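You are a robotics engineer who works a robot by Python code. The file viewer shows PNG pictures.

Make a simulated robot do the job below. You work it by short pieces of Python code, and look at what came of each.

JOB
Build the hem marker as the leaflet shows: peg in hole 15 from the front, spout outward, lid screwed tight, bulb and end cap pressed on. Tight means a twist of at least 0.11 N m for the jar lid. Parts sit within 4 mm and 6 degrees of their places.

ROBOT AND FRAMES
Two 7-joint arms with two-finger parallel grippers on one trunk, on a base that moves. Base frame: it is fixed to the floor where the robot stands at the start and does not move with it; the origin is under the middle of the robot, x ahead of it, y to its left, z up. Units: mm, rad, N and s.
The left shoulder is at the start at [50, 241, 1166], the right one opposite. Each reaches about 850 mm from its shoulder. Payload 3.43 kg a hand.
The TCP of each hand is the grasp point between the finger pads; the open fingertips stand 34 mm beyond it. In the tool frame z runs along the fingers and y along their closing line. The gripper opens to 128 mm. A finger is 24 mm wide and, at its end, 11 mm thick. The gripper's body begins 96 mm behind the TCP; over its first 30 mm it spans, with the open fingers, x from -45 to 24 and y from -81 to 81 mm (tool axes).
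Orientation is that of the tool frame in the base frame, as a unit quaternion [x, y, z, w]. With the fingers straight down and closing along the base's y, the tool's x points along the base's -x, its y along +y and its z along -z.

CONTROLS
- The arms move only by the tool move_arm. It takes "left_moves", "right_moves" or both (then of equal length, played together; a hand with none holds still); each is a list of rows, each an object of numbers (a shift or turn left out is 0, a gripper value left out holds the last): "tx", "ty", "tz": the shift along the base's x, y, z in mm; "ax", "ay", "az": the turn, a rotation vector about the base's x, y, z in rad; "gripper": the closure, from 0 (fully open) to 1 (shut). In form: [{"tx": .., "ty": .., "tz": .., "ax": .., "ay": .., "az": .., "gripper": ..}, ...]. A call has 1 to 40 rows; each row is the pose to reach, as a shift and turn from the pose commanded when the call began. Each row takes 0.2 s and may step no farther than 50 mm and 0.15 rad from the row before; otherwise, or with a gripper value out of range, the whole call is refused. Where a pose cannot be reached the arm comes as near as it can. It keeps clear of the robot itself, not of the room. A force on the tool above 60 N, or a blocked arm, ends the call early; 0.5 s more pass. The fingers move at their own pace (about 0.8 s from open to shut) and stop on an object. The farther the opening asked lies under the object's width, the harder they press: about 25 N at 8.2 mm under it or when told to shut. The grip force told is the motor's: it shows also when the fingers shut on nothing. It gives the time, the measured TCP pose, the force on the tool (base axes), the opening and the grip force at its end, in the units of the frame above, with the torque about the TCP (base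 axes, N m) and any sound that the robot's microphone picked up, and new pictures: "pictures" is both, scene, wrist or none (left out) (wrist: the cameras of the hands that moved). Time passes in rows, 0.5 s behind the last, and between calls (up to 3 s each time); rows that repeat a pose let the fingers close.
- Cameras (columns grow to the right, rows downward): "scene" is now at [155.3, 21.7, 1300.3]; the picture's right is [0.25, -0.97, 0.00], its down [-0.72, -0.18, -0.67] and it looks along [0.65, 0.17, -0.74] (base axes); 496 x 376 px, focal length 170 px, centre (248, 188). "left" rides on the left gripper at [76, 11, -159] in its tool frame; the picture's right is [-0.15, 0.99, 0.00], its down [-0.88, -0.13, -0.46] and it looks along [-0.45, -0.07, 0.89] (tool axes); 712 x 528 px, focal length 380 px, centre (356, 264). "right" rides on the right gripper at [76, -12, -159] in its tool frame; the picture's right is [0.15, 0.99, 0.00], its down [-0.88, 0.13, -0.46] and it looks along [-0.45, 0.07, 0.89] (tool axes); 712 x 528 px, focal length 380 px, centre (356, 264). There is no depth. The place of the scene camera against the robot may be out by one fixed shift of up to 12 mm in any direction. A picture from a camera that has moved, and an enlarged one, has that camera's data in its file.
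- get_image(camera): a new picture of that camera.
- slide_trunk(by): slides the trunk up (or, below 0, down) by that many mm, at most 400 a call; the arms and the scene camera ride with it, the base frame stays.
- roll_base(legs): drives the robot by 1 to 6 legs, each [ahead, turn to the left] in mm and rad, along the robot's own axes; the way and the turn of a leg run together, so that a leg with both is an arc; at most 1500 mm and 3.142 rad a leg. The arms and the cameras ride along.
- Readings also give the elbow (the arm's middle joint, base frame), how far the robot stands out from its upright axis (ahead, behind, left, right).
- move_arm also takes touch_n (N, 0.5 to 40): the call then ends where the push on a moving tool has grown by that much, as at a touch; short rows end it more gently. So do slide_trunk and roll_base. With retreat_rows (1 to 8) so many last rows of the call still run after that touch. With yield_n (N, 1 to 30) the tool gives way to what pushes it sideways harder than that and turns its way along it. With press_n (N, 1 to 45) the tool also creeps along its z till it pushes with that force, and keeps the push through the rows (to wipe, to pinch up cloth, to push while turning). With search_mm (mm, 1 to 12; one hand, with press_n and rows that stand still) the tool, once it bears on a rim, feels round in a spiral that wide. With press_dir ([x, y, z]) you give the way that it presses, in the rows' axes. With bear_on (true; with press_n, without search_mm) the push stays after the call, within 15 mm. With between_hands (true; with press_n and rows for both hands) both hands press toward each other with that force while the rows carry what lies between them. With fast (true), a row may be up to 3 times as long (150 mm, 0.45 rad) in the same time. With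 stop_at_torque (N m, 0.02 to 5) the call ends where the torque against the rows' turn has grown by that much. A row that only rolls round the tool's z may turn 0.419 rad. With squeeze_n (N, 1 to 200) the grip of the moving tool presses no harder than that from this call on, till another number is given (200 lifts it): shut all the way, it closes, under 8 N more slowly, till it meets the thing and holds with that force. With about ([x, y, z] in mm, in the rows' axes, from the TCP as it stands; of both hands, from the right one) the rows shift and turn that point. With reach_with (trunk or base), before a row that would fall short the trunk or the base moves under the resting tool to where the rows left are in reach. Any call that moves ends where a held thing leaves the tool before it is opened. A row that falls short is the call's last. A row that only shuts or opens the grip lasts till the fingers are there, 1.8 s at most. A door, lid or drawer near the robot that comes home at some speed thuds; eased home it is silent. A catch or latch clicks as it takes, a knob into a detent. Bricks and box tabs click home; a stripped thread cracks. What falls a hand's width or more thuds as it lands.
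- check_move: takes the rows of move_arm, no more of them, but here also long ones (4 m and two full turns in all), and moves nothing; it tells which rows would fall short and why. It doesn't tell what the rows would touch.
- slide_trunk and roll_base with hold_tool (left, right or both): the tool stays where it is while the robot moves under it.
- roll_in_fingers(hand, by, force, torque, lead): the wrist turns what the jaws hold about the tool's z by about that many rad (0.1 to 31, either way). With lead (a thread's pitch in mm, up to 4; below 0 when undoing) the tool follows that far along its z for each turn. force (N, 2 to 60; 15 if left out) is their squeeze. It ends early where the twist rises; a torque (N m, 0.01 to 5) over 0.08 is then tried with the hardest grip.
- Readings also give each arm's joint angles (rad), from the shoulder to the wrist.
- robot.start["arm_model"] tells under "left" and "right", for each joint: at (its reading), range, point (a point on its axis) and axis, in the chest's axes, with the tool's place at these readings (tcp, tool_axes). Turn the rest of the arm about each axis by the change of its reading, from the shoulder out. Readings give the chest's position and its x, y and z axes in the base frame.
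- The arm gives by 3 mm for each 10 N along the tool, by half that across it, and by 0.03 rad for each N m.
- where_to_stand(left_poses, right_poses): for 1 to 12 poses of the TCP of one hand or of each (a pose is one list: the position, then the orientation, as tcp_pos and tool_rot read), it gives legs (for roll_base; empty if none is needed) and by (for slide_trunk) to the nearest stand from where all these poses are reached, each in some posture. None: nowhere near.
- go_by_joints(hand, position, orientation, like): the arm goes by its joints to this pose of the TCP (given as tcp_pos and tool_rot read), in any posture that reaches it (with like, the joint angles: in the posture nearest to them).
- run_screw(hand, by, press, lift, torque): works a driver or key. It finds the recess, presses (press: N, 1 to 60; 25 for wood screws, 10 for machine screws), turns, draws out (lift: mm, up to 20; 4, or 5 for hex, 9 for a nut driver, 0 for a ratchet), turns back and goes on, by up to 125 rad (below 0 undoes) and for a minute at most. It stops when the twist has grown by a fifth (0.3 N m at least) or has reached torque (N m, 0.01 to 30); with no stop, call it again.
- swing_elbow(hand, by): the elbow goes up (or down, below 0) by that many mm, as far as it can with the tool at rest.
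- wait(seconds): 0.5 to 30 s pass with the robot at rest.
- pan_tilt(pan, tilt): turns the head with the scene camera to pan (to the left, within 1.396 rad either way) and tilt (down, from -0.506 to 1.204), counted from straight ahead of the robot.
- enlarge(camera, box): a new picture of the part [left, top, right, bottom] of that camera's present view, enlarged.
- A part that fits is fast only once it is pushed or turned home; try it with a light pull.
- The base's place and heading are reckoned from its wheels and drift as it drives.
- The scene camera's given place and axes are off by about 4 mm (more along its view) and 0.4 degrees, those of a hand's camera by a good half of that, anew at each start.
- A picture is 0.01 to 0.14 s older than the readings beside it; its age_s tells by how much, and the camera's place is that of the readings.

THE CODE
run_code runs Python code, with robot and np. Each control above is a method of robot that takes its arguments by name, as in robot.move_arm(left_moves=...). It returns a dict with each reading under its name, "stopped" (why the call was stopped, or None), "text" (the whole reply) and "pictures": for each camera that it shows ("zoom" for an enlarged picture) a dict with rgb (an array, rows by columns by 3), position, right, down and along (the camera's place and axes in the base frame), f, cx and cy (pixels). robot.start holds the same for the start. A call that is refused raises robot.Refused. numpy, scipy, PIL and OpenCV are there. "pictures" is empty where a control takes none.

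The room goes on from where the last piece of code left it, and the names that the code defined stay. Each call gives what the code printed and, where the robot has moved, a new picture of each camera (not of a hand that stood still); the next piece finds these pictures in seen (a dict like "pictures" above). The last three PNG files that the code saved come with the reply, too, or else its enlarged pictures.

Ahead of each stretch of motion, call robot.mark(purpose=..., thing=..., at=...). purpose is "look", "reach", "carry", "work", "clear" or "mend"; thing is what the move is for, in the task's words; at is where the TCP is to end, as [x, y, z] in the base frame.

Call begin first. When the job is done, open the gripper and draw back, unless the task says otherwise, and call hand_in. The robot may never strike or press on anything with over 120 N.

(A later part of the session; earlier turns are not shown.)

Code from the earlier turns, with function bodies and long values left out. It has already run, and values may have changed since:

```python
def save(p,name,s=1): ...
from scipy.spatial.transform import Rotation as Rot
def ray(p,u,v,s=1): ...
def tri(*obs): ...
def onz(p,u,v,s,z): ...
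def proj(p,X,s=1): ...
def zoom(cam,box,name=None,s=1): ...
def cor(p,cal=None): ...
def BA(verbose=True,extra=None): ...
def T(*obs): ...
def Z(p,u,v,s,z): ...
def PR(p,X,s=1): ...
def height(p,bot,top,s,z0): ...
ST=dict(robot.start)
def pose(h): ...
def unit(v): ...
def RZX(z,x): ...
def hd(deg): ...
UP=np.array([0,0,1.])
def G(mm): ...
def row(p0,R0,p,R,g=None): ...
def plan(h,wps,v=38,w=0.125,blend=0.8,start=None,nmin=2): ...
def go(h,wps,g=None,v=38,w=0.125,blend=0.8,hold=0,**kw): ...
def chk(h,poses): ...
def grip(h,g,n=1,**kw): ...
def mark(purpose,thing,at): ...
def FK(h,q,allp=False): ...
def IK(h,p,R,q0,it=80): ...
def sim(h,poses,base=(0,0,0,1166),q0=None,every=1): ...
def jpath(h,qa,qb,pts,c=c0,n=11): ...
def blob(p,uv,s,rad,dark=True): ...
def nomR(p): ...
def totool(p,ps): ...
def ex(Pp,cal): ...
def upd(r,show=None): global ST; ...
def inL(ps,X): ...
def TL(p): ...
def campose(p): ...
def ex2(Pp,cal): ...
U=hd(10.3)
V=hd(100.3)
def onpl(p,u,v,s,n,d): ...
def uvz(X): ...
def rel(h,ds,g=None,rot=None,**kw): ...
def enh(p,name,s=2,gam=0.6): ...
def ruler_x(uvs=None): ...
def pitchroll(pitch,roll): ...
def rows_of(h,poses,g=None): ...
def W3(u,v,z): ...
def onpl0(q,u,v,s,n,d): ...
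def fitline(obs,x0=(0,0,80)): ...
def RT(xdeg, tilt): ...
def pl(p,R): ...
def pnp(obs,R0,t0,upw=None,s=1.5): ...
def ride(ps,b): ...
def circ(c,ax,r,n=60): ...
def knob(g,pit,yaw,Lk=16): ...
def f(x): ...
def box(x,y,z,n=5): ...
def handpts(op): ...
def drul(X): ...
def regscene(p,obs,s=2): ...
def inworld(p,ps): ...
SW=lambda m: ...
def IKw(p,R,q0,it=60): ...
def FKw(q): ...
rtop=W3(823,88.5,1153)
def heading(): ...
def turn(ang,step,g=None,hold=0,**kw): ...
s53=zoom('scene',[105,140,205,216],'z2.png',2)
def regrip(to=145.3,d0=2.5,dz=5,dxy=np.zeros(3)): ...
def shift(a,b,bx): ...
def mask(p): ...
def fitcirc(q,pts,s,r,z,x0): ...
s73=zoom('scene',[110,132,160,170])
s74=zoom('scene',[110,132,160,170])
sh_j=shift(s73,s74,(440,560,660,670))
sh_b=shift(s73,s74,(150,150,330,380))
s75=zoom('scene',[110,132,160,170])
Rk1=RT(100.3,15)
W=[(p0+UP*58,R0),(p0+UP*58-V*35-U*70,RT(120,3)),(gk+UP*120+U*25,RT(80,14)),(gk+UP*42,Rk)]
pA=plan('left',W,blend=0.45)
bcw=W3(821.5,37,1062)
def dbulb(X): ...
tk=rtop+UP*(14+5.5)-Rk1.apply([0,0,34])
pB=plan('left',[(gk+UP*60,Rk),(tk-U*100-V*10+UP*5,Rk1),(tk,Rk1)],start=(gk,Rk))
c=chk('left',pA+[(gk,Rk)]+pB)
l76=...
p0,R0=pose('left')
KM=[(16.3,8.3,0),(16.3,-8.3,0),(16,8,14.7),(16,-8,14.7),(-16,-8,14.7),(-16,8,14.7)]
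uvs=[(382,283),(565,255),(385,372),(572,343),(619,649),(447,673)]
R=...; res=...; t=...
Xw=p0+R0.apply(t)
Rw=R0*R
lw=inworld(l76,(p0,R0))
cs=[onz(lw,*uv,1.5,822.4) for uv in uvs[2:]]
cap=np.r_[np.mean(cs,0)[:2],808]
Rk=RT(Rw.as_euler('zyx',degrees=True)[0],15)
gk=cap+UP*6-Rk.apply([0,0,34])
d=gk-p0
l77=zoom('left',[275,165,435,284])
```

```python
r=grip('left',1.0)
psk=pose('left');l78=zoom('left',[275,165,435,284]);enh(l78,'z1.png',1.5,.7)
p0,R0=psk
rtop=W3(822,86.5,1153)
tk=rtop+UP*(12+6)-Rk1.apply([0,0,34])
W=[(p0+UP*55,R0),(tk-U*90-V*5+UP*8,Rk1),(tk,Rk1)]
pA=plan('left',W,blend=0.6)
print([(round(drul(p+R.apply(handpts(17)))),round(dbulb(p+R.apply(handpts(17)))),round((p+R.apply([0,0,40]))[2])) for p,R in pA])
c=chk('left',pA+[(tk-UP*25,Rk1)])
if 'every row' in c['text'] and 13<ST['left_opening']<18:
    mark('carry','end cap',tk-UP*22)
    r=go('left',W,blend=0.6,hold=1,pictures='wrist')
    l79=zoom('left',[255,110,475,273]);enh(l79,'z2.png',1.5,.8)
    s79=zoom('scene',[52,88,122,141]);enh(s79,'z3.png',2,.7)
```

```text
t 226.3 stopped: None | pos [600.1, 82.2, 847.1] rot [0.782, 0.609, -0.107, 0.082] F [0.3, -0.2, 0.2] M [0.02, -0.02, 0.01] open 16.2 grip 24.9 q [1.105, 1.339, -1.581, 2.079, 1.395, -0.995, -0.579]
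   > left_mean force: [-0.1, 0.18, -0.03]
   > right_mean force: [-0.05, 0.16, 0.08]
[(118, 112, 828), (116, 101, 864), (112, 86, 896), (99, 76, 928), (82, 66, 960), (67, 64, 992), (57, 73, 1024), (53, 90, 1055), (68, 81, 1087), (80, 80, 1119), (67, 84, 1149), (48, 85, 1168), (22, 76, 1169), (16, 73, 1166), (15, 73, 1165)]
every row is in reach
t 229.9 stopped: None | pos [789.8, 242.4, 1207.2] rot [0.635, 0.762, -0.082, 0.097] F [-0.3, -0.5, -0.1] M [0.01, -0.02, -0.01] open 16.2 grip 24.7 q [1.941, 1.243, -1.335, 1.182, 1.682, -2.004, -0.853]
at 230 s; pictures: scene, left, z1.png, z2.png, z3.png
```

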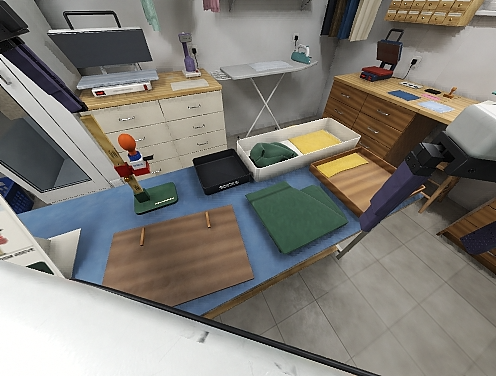

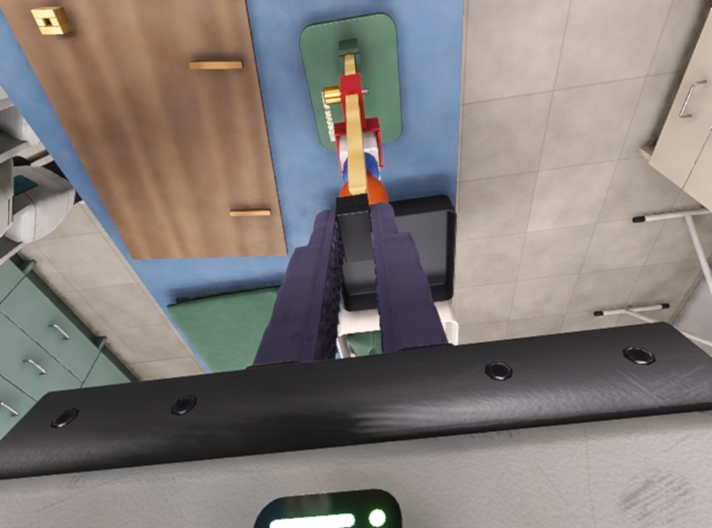

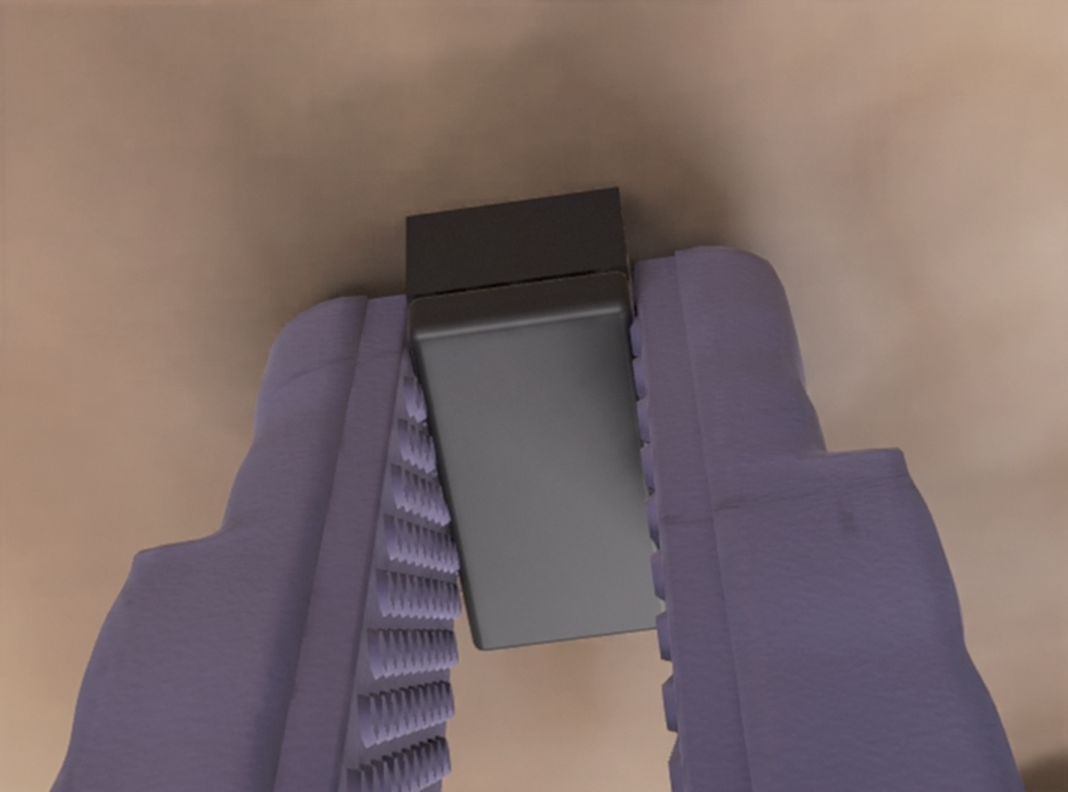

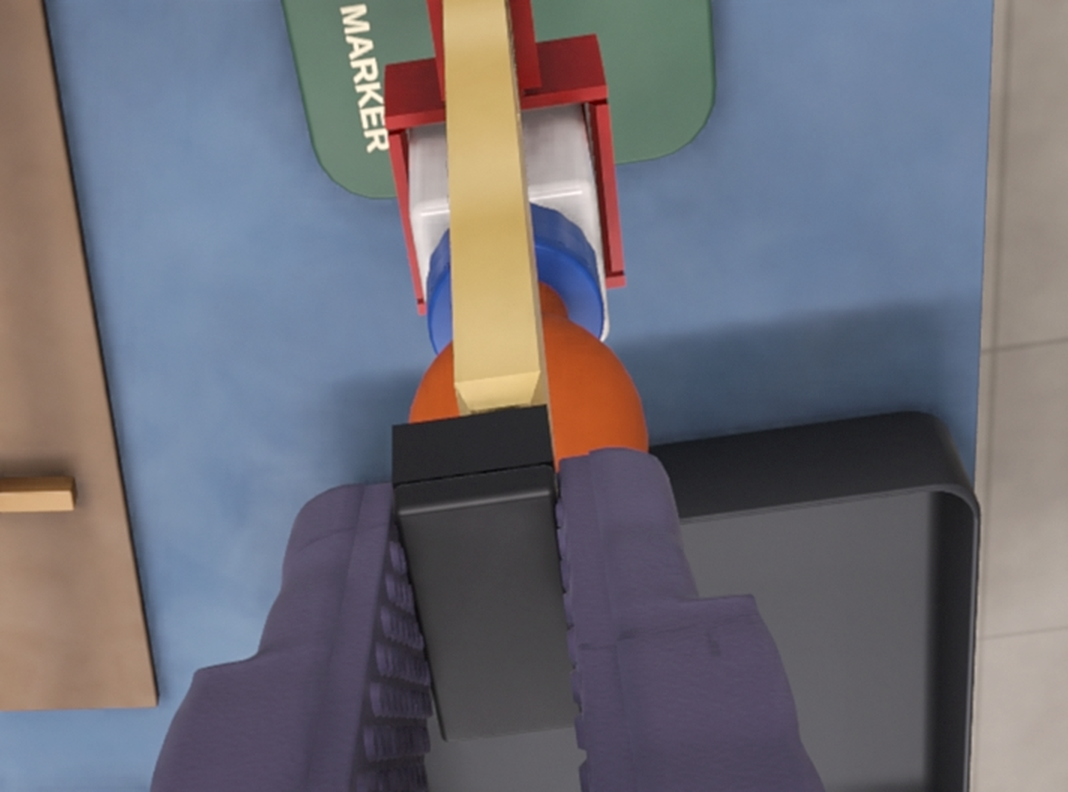

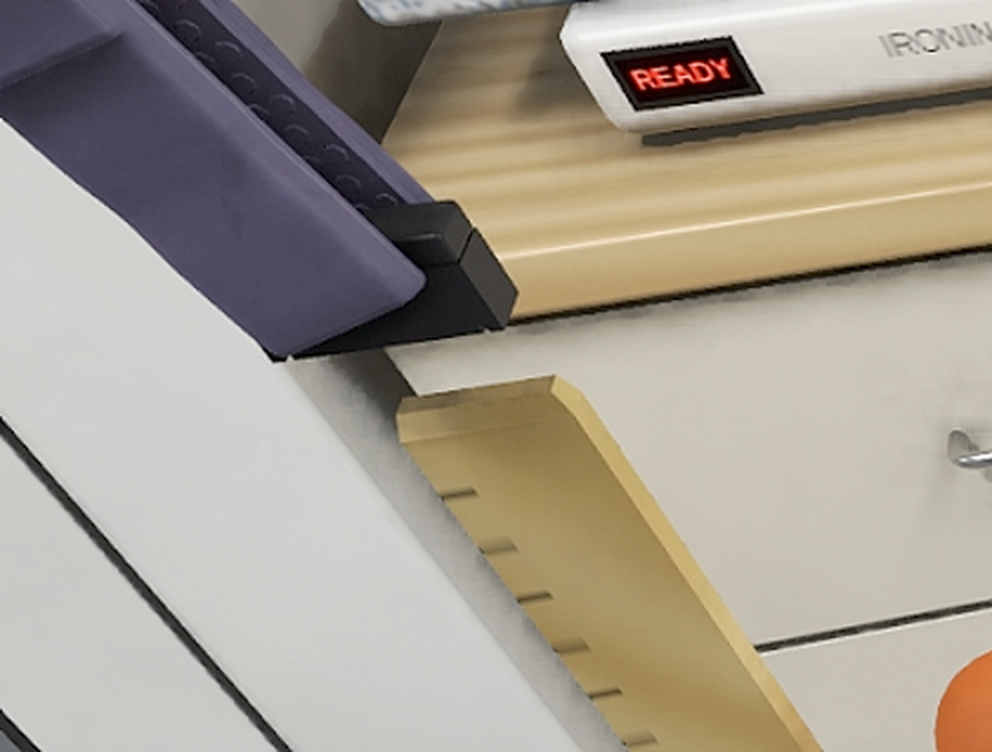

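```python
ps=pose('left')
KM=[(16.35,8.35,0),(16.35,-8.35,0),(16.1,8.1,14.3),(16.1,-8.1,14.3),(-16.1,8.1,14.5)]
uvs=[(405,216),(619,186),(414,337),(632,306),(476,651)]
tK,RK,res=pnp([(l78,a,b) for a,b in zip(uvs,KM)],psk[1].inv()*Rot.from_euler('z',75.8,degrees=True),[0,0,40],(psk[1].inv().apply(UP),0.003));print(tK,res)
KW=lambda m: ps[0]+ps[1].apply(tK+RK.apply(m))
lw=inworld(l79,ps);print(proj(lw,KW((16.35,8.35,0)),1.5),proj(lw,KW((16.35,-8.35,0)),1.5))
q,d,e=regscene(s79,[((273,362),KW((16.35,8.35,0))),((504,330),KW((-16.35,8.35,0))),((519,293),KW((-16.35,-8.35,0)))]);print(d,e)
A=tri((q,400,444,2),(lw,454,383,1.5));B=tri((q,396,413,2),(lw,469,411,1.5));print(uvz(A[0]),A[1],uvz(B[0]),B[1])
rt=((A[0]+U*5-V*13+UP*5)+(B[0]+U*3.5-V*11.5))/2
print('ruler top',uvz(rt),'cap',uvz(KW((0,0,0))),'delta',uvz(rt-KW((0,0,0))))
print((ps[1]*RK).as_euler('zyx',degrees=True),uvz((ps[1]*RK).apply(UP)))
```

```text
[ 2.44  0.16 37.93] [ 0.81  1.85  1.14  2.24 -1.46 -2.8  -0.61 -2.06  0.25  1.1  -1.12  0.3   0.31]
[392.94 428.21] [549.64 407.05]
[ 0.88 -4.28  4.14] 0.40092049882650826
[ 818.17  100.45 1152.24] [0.03, 0.03] [ 819.73   98.79 1156.55] [0.32, 0.32]
ruler top [ 823.2    87.37 1156.89] cap [ 820.51   90.08 1169.88] delta [  2.69  -2.71 -12.99]
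[100.11   0.23   1.07] [ 0.   -0.02  1.  ]
at 230 s; pictures: none, as the robot has not moved
```

```python
upK=psk[1].inv().apply(UP);Rfix=Rot.align_vectors([UP],[ps[1].apply(upK)])[0];print(Rfix.as_rotvec(degrees=True))
d=W3(2.7,-2.7,-9)
r=rel('left',[d*[.6,.6,.3],d*[1,1,.8],d,d],rot=Rfix.as_rotvec(),about=[float(x) for x in ps[1].apply(tK)],pictures='wrist')
l80=zoom('left',[285,150,425,254]);enh(l80,'z2.png',1.5,.8)
s80=zoom('scene',[52,88,122,141]);enh(s80,'z3.png',2,.7)
```

```text
[-0.88 -0.14  0.  ]
t 230.9 stopped: None | pos [793.4, 239.4, 1196.3] rot [0.635, 0.761, -0.09, 0.104] F [0.3, -0.5, 0.6] M [-0.04, -0.03, 0.02] open 16.2 grip 25.4 q [1.911, 1.258, -1.332, 1.19, 1.698, -1.965, -0.859]
at 231 s; pictures: scene, left, z2.png, z3.png
```

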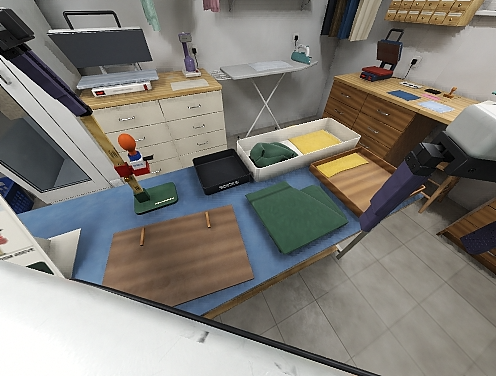

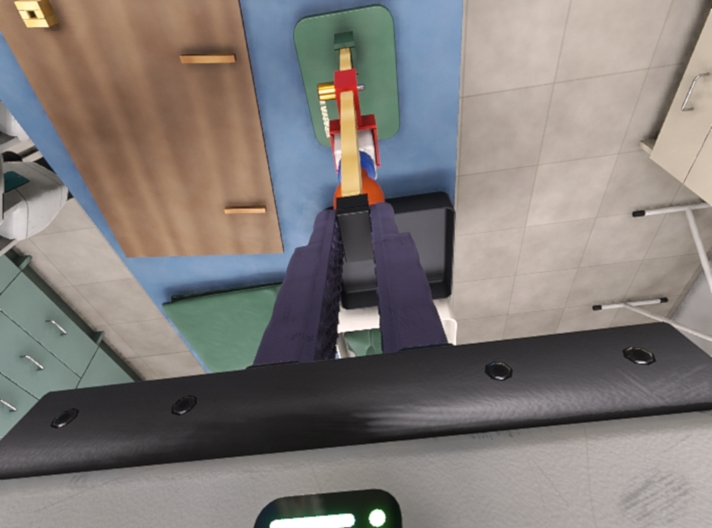

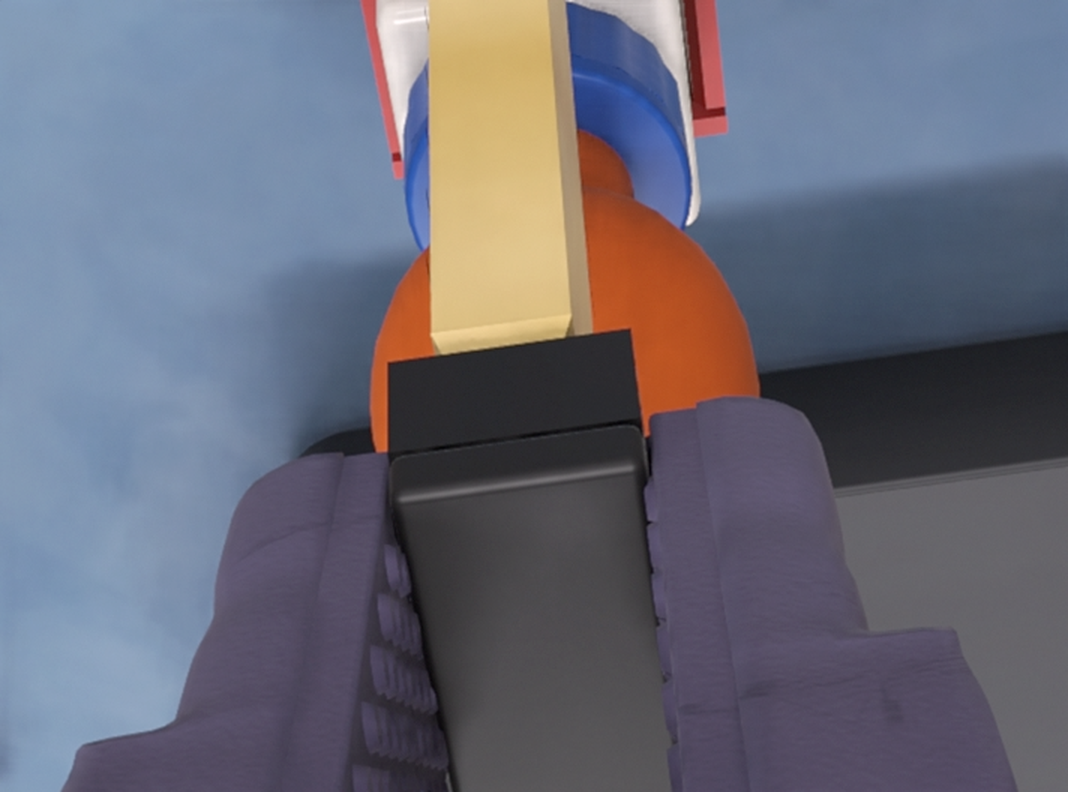

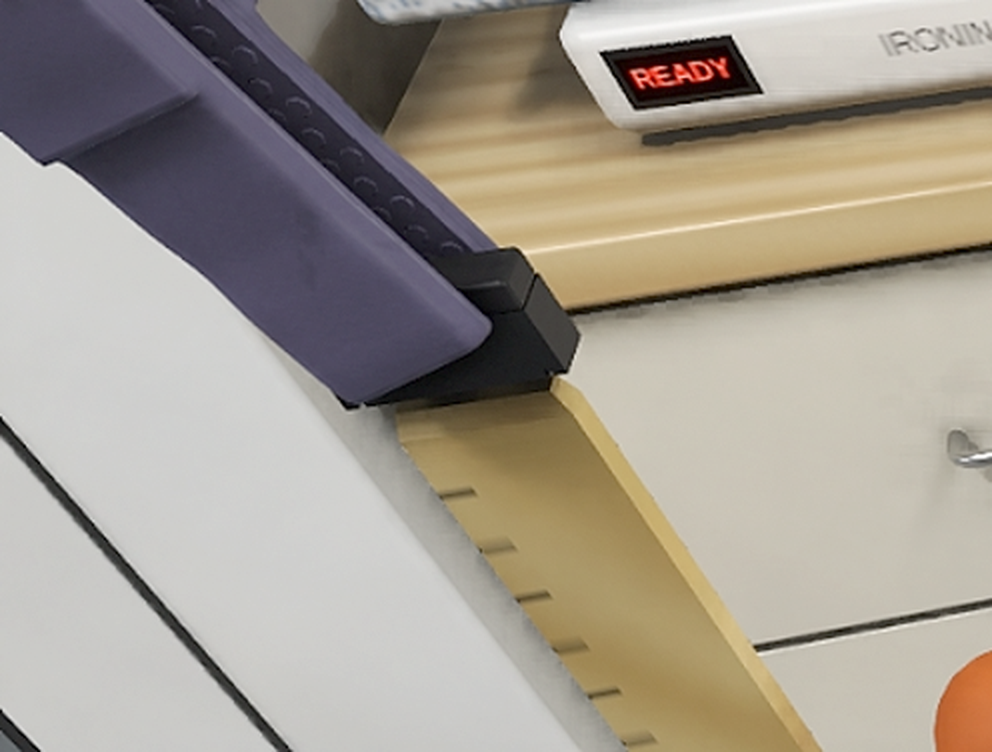

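```python
ps=pose('left');lw=inworld(l80,ps)
q,d,e=regscene(s80,[((346,409),KW((16.35,8.35,0))),((567,373),KW((-16.35,8.35,0))),((581,336),KW((-16.35,-8.35,0)))]);print(d,e)
A=tri((q,400,444,2),(lw,430,335,1.5));rt=A[0]+U*5-V*13+UP*5;dd=rt-KW((0,0,0));print(uvz(dd),A[1])
dd=dd*[1,1,0]
if np.linalg.norm(dd)<2.5:
    mark('work','end cap',ps[0]-UP*14)
    r=rel('left',[dd-UP*z for z in (0.5,2,3.5,5,7,9,11,13,15,17,19,21,23)],touch_n=8,pictures='wrist')
    print(uvz(pose('left')[0]-ps[0]),uvz(ST['left_ft_force']))
    s81=zoom('scene',[52,88,122,141]);enh(s81,'z3.png',2,.7)
    l81=zoom('left',[285,150,425,254]);enh(l81,'z2.png',1.5,.8)
```

```text
[ 1.06 -4.93  3.14] 0.39695466198941176
[-0.89  0.62 -2.74] [0.0, 0.0]
t 233.7 stopped: stopped in row 12 (left hand): the force on the tool changed by as much as was asked; the commanded pose now lies on the row's line, as far along as the tool got | pos [794.3, 239.3, 1181.9] rot [0.635, 0.761, -0.087, 0.102] F [0.1, 1.4, 0.6] M [0.17, 0.01, 0.02] open 16.2 grip 25.0 q [1.873, 1.279, -1.33, 1.223, 1.702, -1.932, -0.855]
   > heard: snap
[  0.87  -0.26 -14.4 ] [0.35 1.36 0.6 ]
at 234 s; pictures: scene, left, z3.png, z2.png
```

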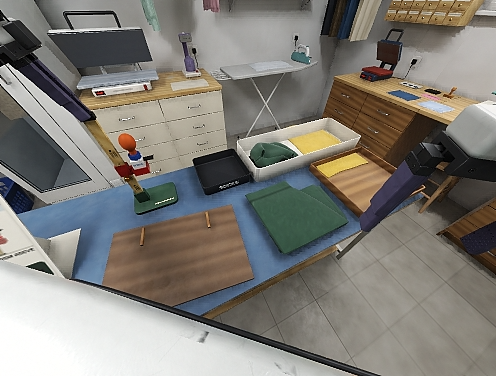

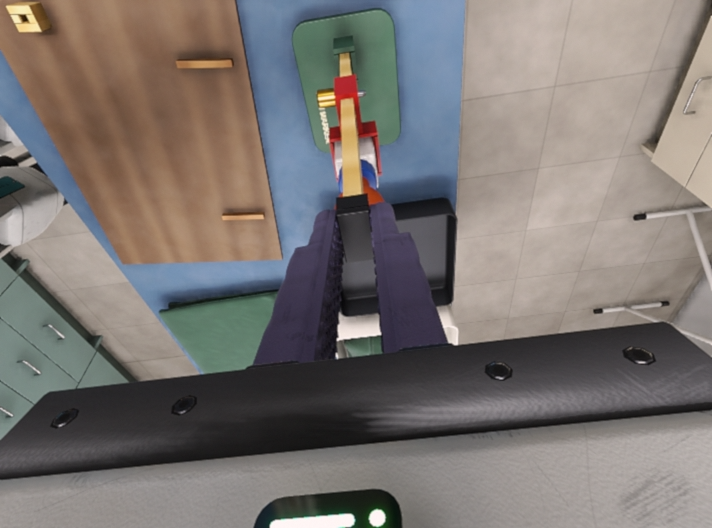

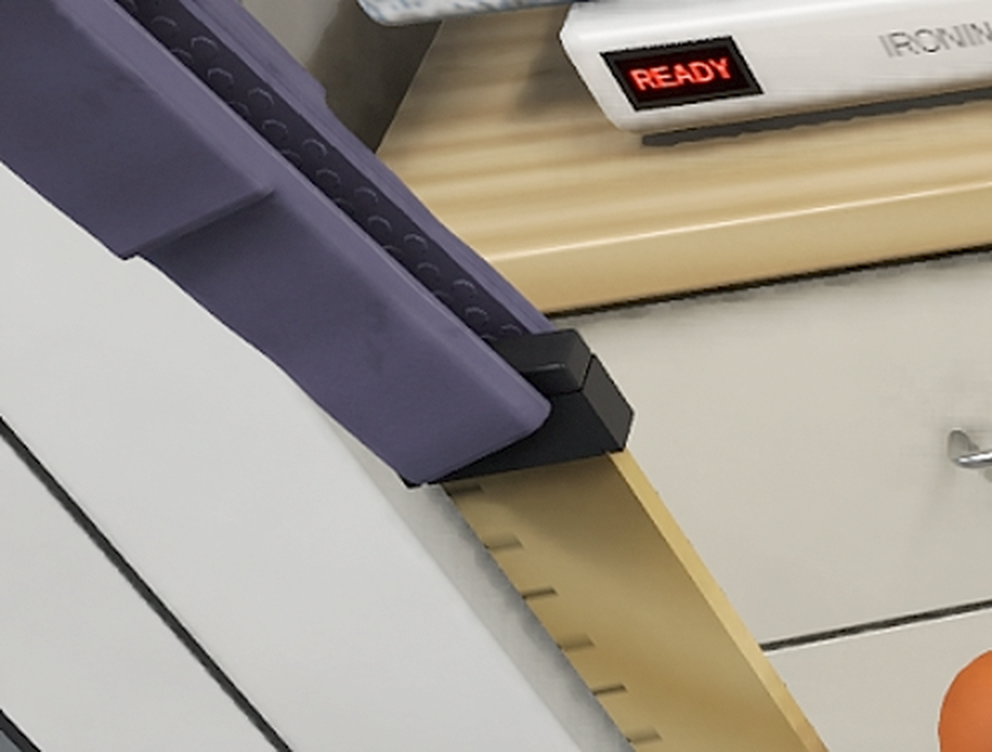

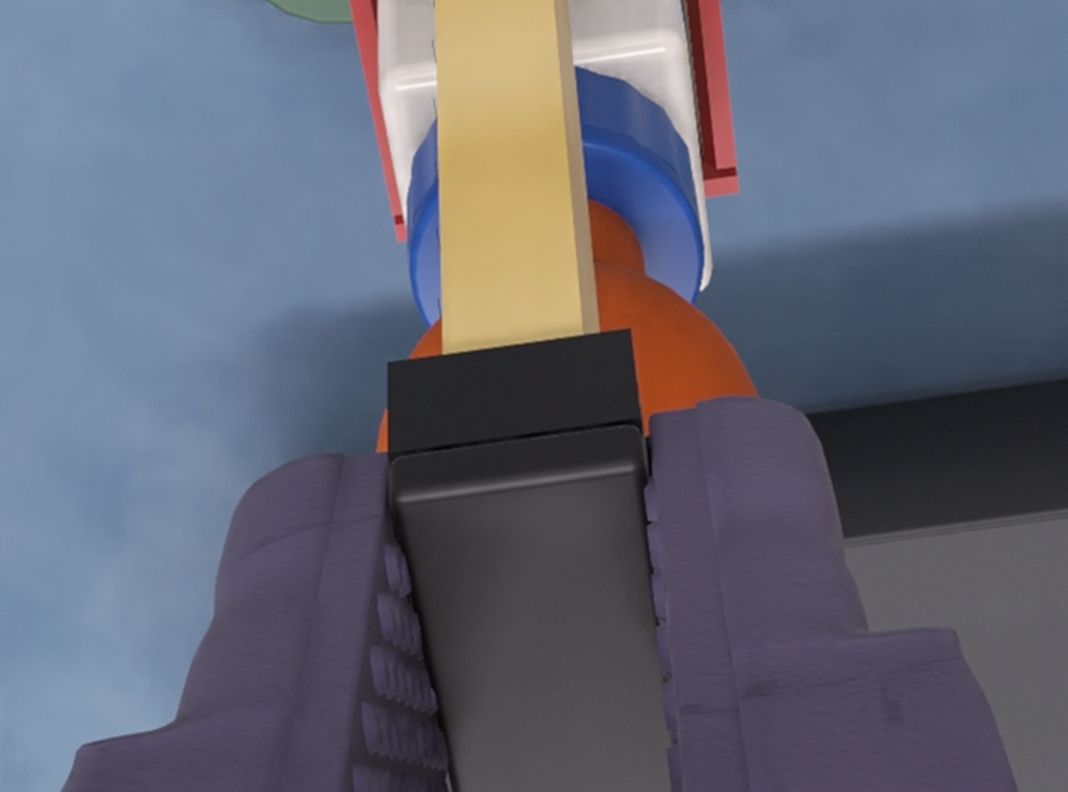

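```python
f0=zoom('scene',[105,140,205,216])
r=rel('left',[V*0.8+UP*z for z in (1.5,3,4,4,4)])
s82=zoom('scene',[52,88,122,141]);enh(s82,'z1.png',2,.7)
f1=zoom('scene',[105,140,205,216])
print('cap',shift(s81,s82,(500,340,640,470)),'ruler',shift(f0,f1,(275,440,350,495)),'foot',shift(f0,f1,(490,560,690,645)))
r=rel('left',[-UP*z for z in (1.5,3,4.5,6,7.5,9)],touch_n=5,pictures='wrist')
f2=zoom('scene',[105,140,205,216],'z2.png',2)
print('ruler',shift(f0,f2,(275,440,350,495)),'foot',shift(f0,f2,(490,560,690,645)),'vs first',shift(s53,f2,(275,440,350,495)))
```

```text
t 234.9 stopped: None | pos [793.4, 241.9, 1185.6] rot [0.635, 0.761, -0.086, 0.102] F [-0.2, -0.1, -1.9] M [0.17, 0.03, 0.02] open 16.2 grip 25.1 q [1.88, 1.272, -1.326, 1.213, 1.696, -1.943, -0.859]
   > left_mean force: [0.0, 0.55, -2.0]
   > right_mean force: [0.35, -0.32, 0.02]
cap [-14.25 -16.25] ruler [-4.25 -5.25] foot [0. 0.]
t 236.7 stopped: stopped in row 6 (left hand): the force on the tool changed by as much as was asked; the commanded pose now lies on the row's line, as far along as the tool got | pos [791.4, 240.6, 1182.1] rot [0.636, 0.76, -0.085, 0.104] F [0.2, 0.7, -0.1] M [0.17, 0.03, 0.02] open 16.2 grip 25.0 q [1.869, 1.285, -1.323, 1.236, 1.698, -1.934, -0.852]
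ruler [-0.5   0.75] foot [0. 0.] vs first [0.  0.5]
at 237 s; pictures: scene, z1.png, z2.png
```

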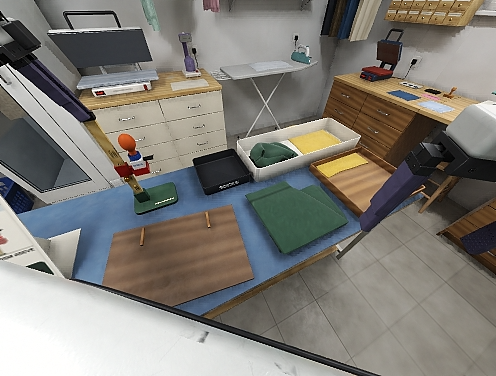

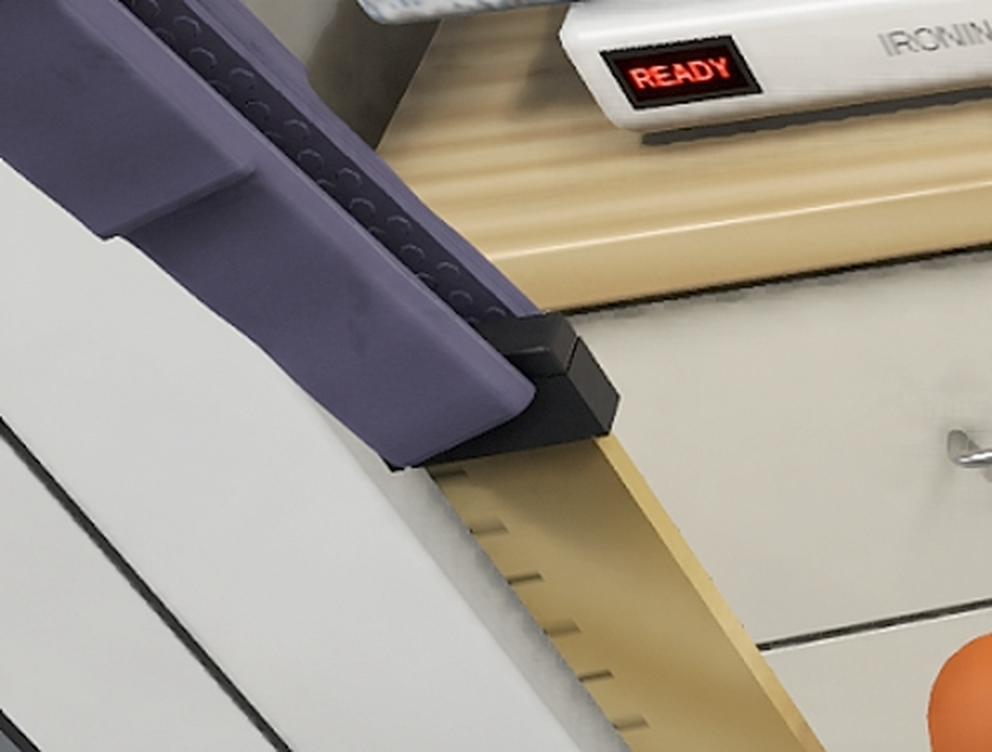

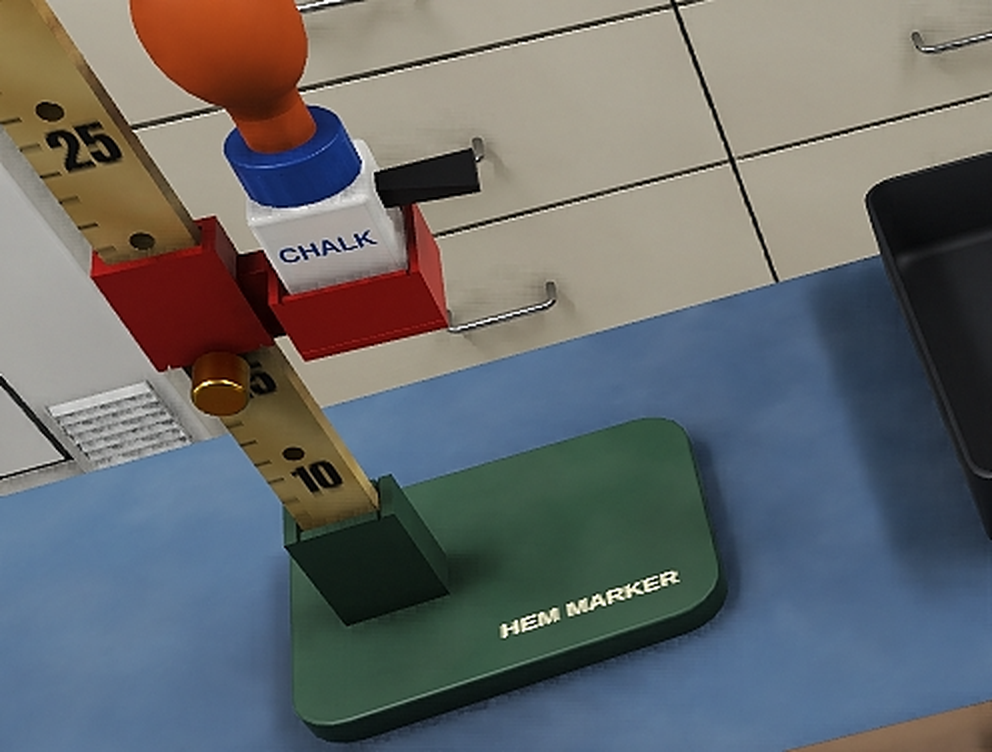

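```python
p0,R0=pose('left')
end=W3(700,135,1160)
mark('clear','end cap',end)
r=grip('left',G(60))
l83=zoom('left',[290,50,410,139],'z1.png',1.5);ps83=pose('left')
p0,R0=pose('left')
W=[(p0+V*50+UP*12,R0),(p0+V*55+UP*10-U*65,RT(105,15)),(end,RT(110,12))]
pA=plan('left',W,blend=0.45,v=30)
rtop=W3(822,87,1160)
print([round(drul(p+R.apply(handpts(60)))) for p,R in pA])
c=chk('left',pA)
if 'every row' in c['text'] and ST['left_opening']>50:
    r=go('left',W,blend=0.45,v=30,hold=1,pictures='wrist')
    s84=zoom('scene',[50,100,210,221],'z2.png',2)
```

```text
t 238.1 stopped: None | pos [792.8, 239.2, 1181.7] rot [0.634, 0.761, -0.088, 0.105] F [-0.5, -1.3, -0.4] M [-0.02, -0.01, -0.02] open 60.0 grip 0.1 q [1.868, 1.285, -1.321, 1.227, 1.703, -1.934, -0.857]
   > left_mean force: [0.11, 0.14, 0.14]
   > right_mean force: [-0.09, -0.09, 0.01]
[24, 27, 26, 29, 34, 48, 63, 71]
every row is in reach
t 240.2 stopped: None | pos [665.2, 260.4, 1163.3] rot [0.572, 0.813, -0.061, 0.085] F [-0.3, 0.6, 0.0] M [0.01, 0.02, 0.0] open 60.0 grip 0.0 q [1.85, 1.655, -1.257, 1.855, 1.834, -1.958, -0.426]
at 240 s; pictures: scene, left, z1.png, z2.png
```

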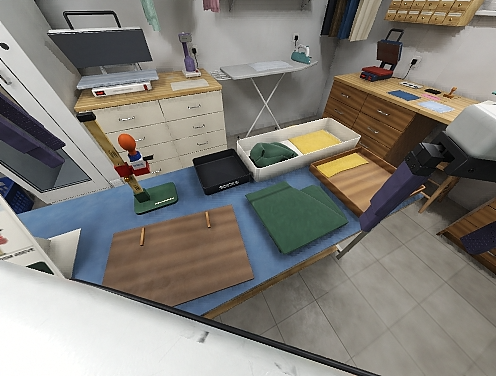

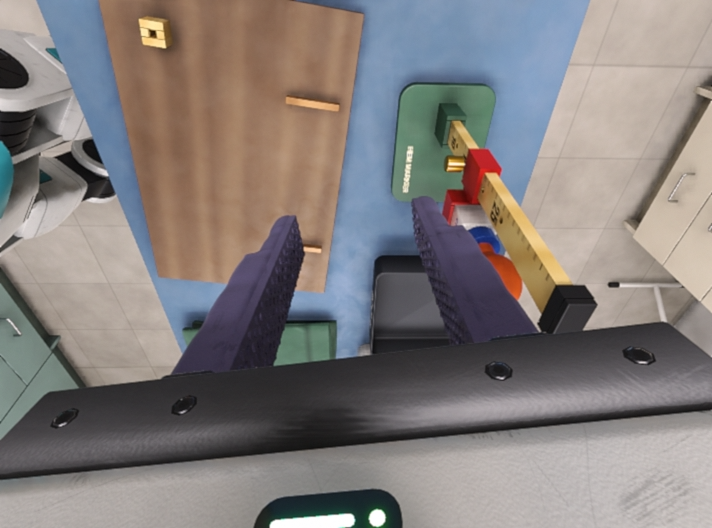

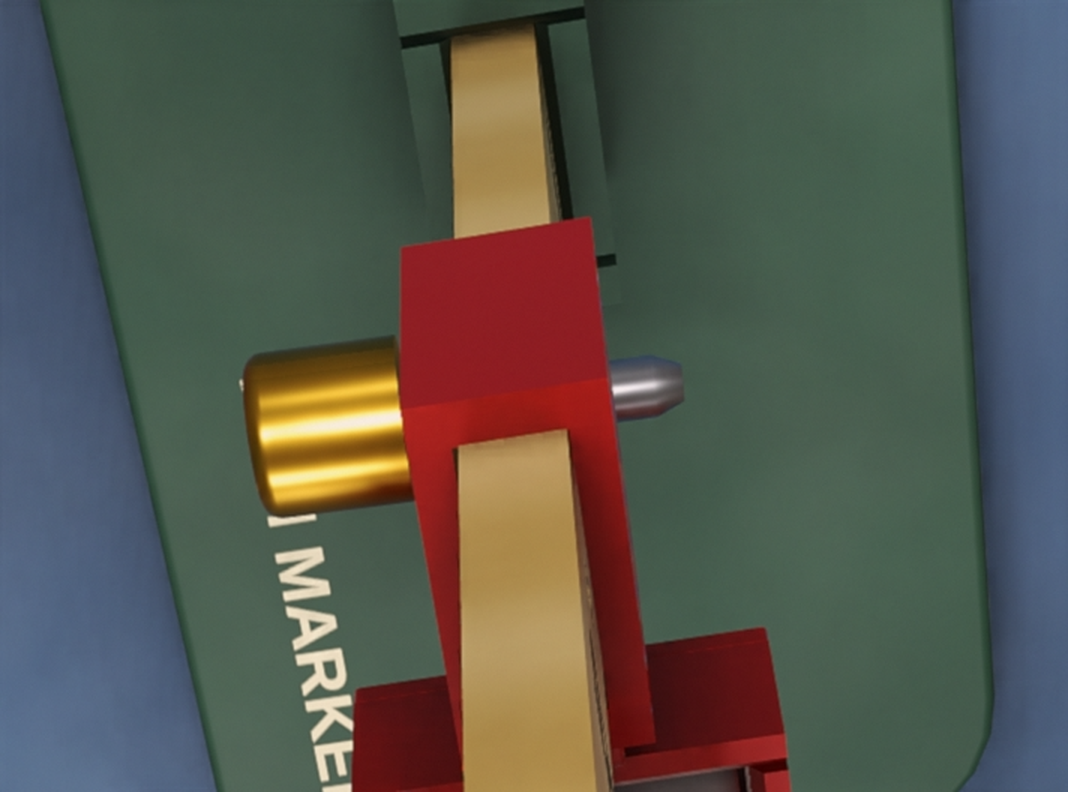

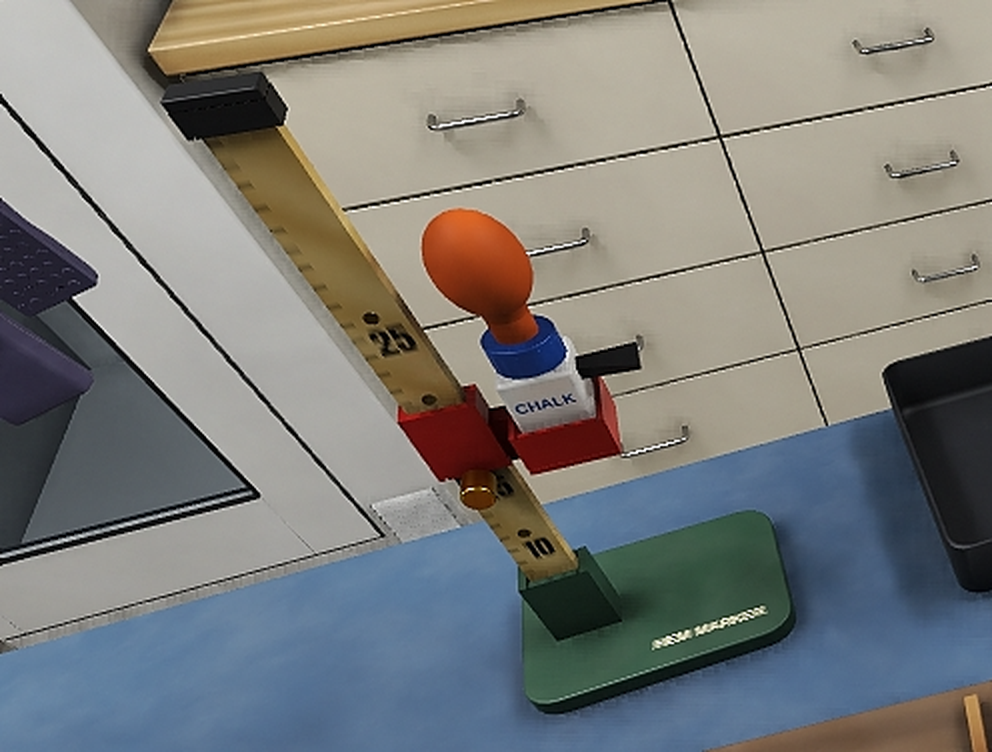

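Request:
hand_in()

```text
Handed in.
```

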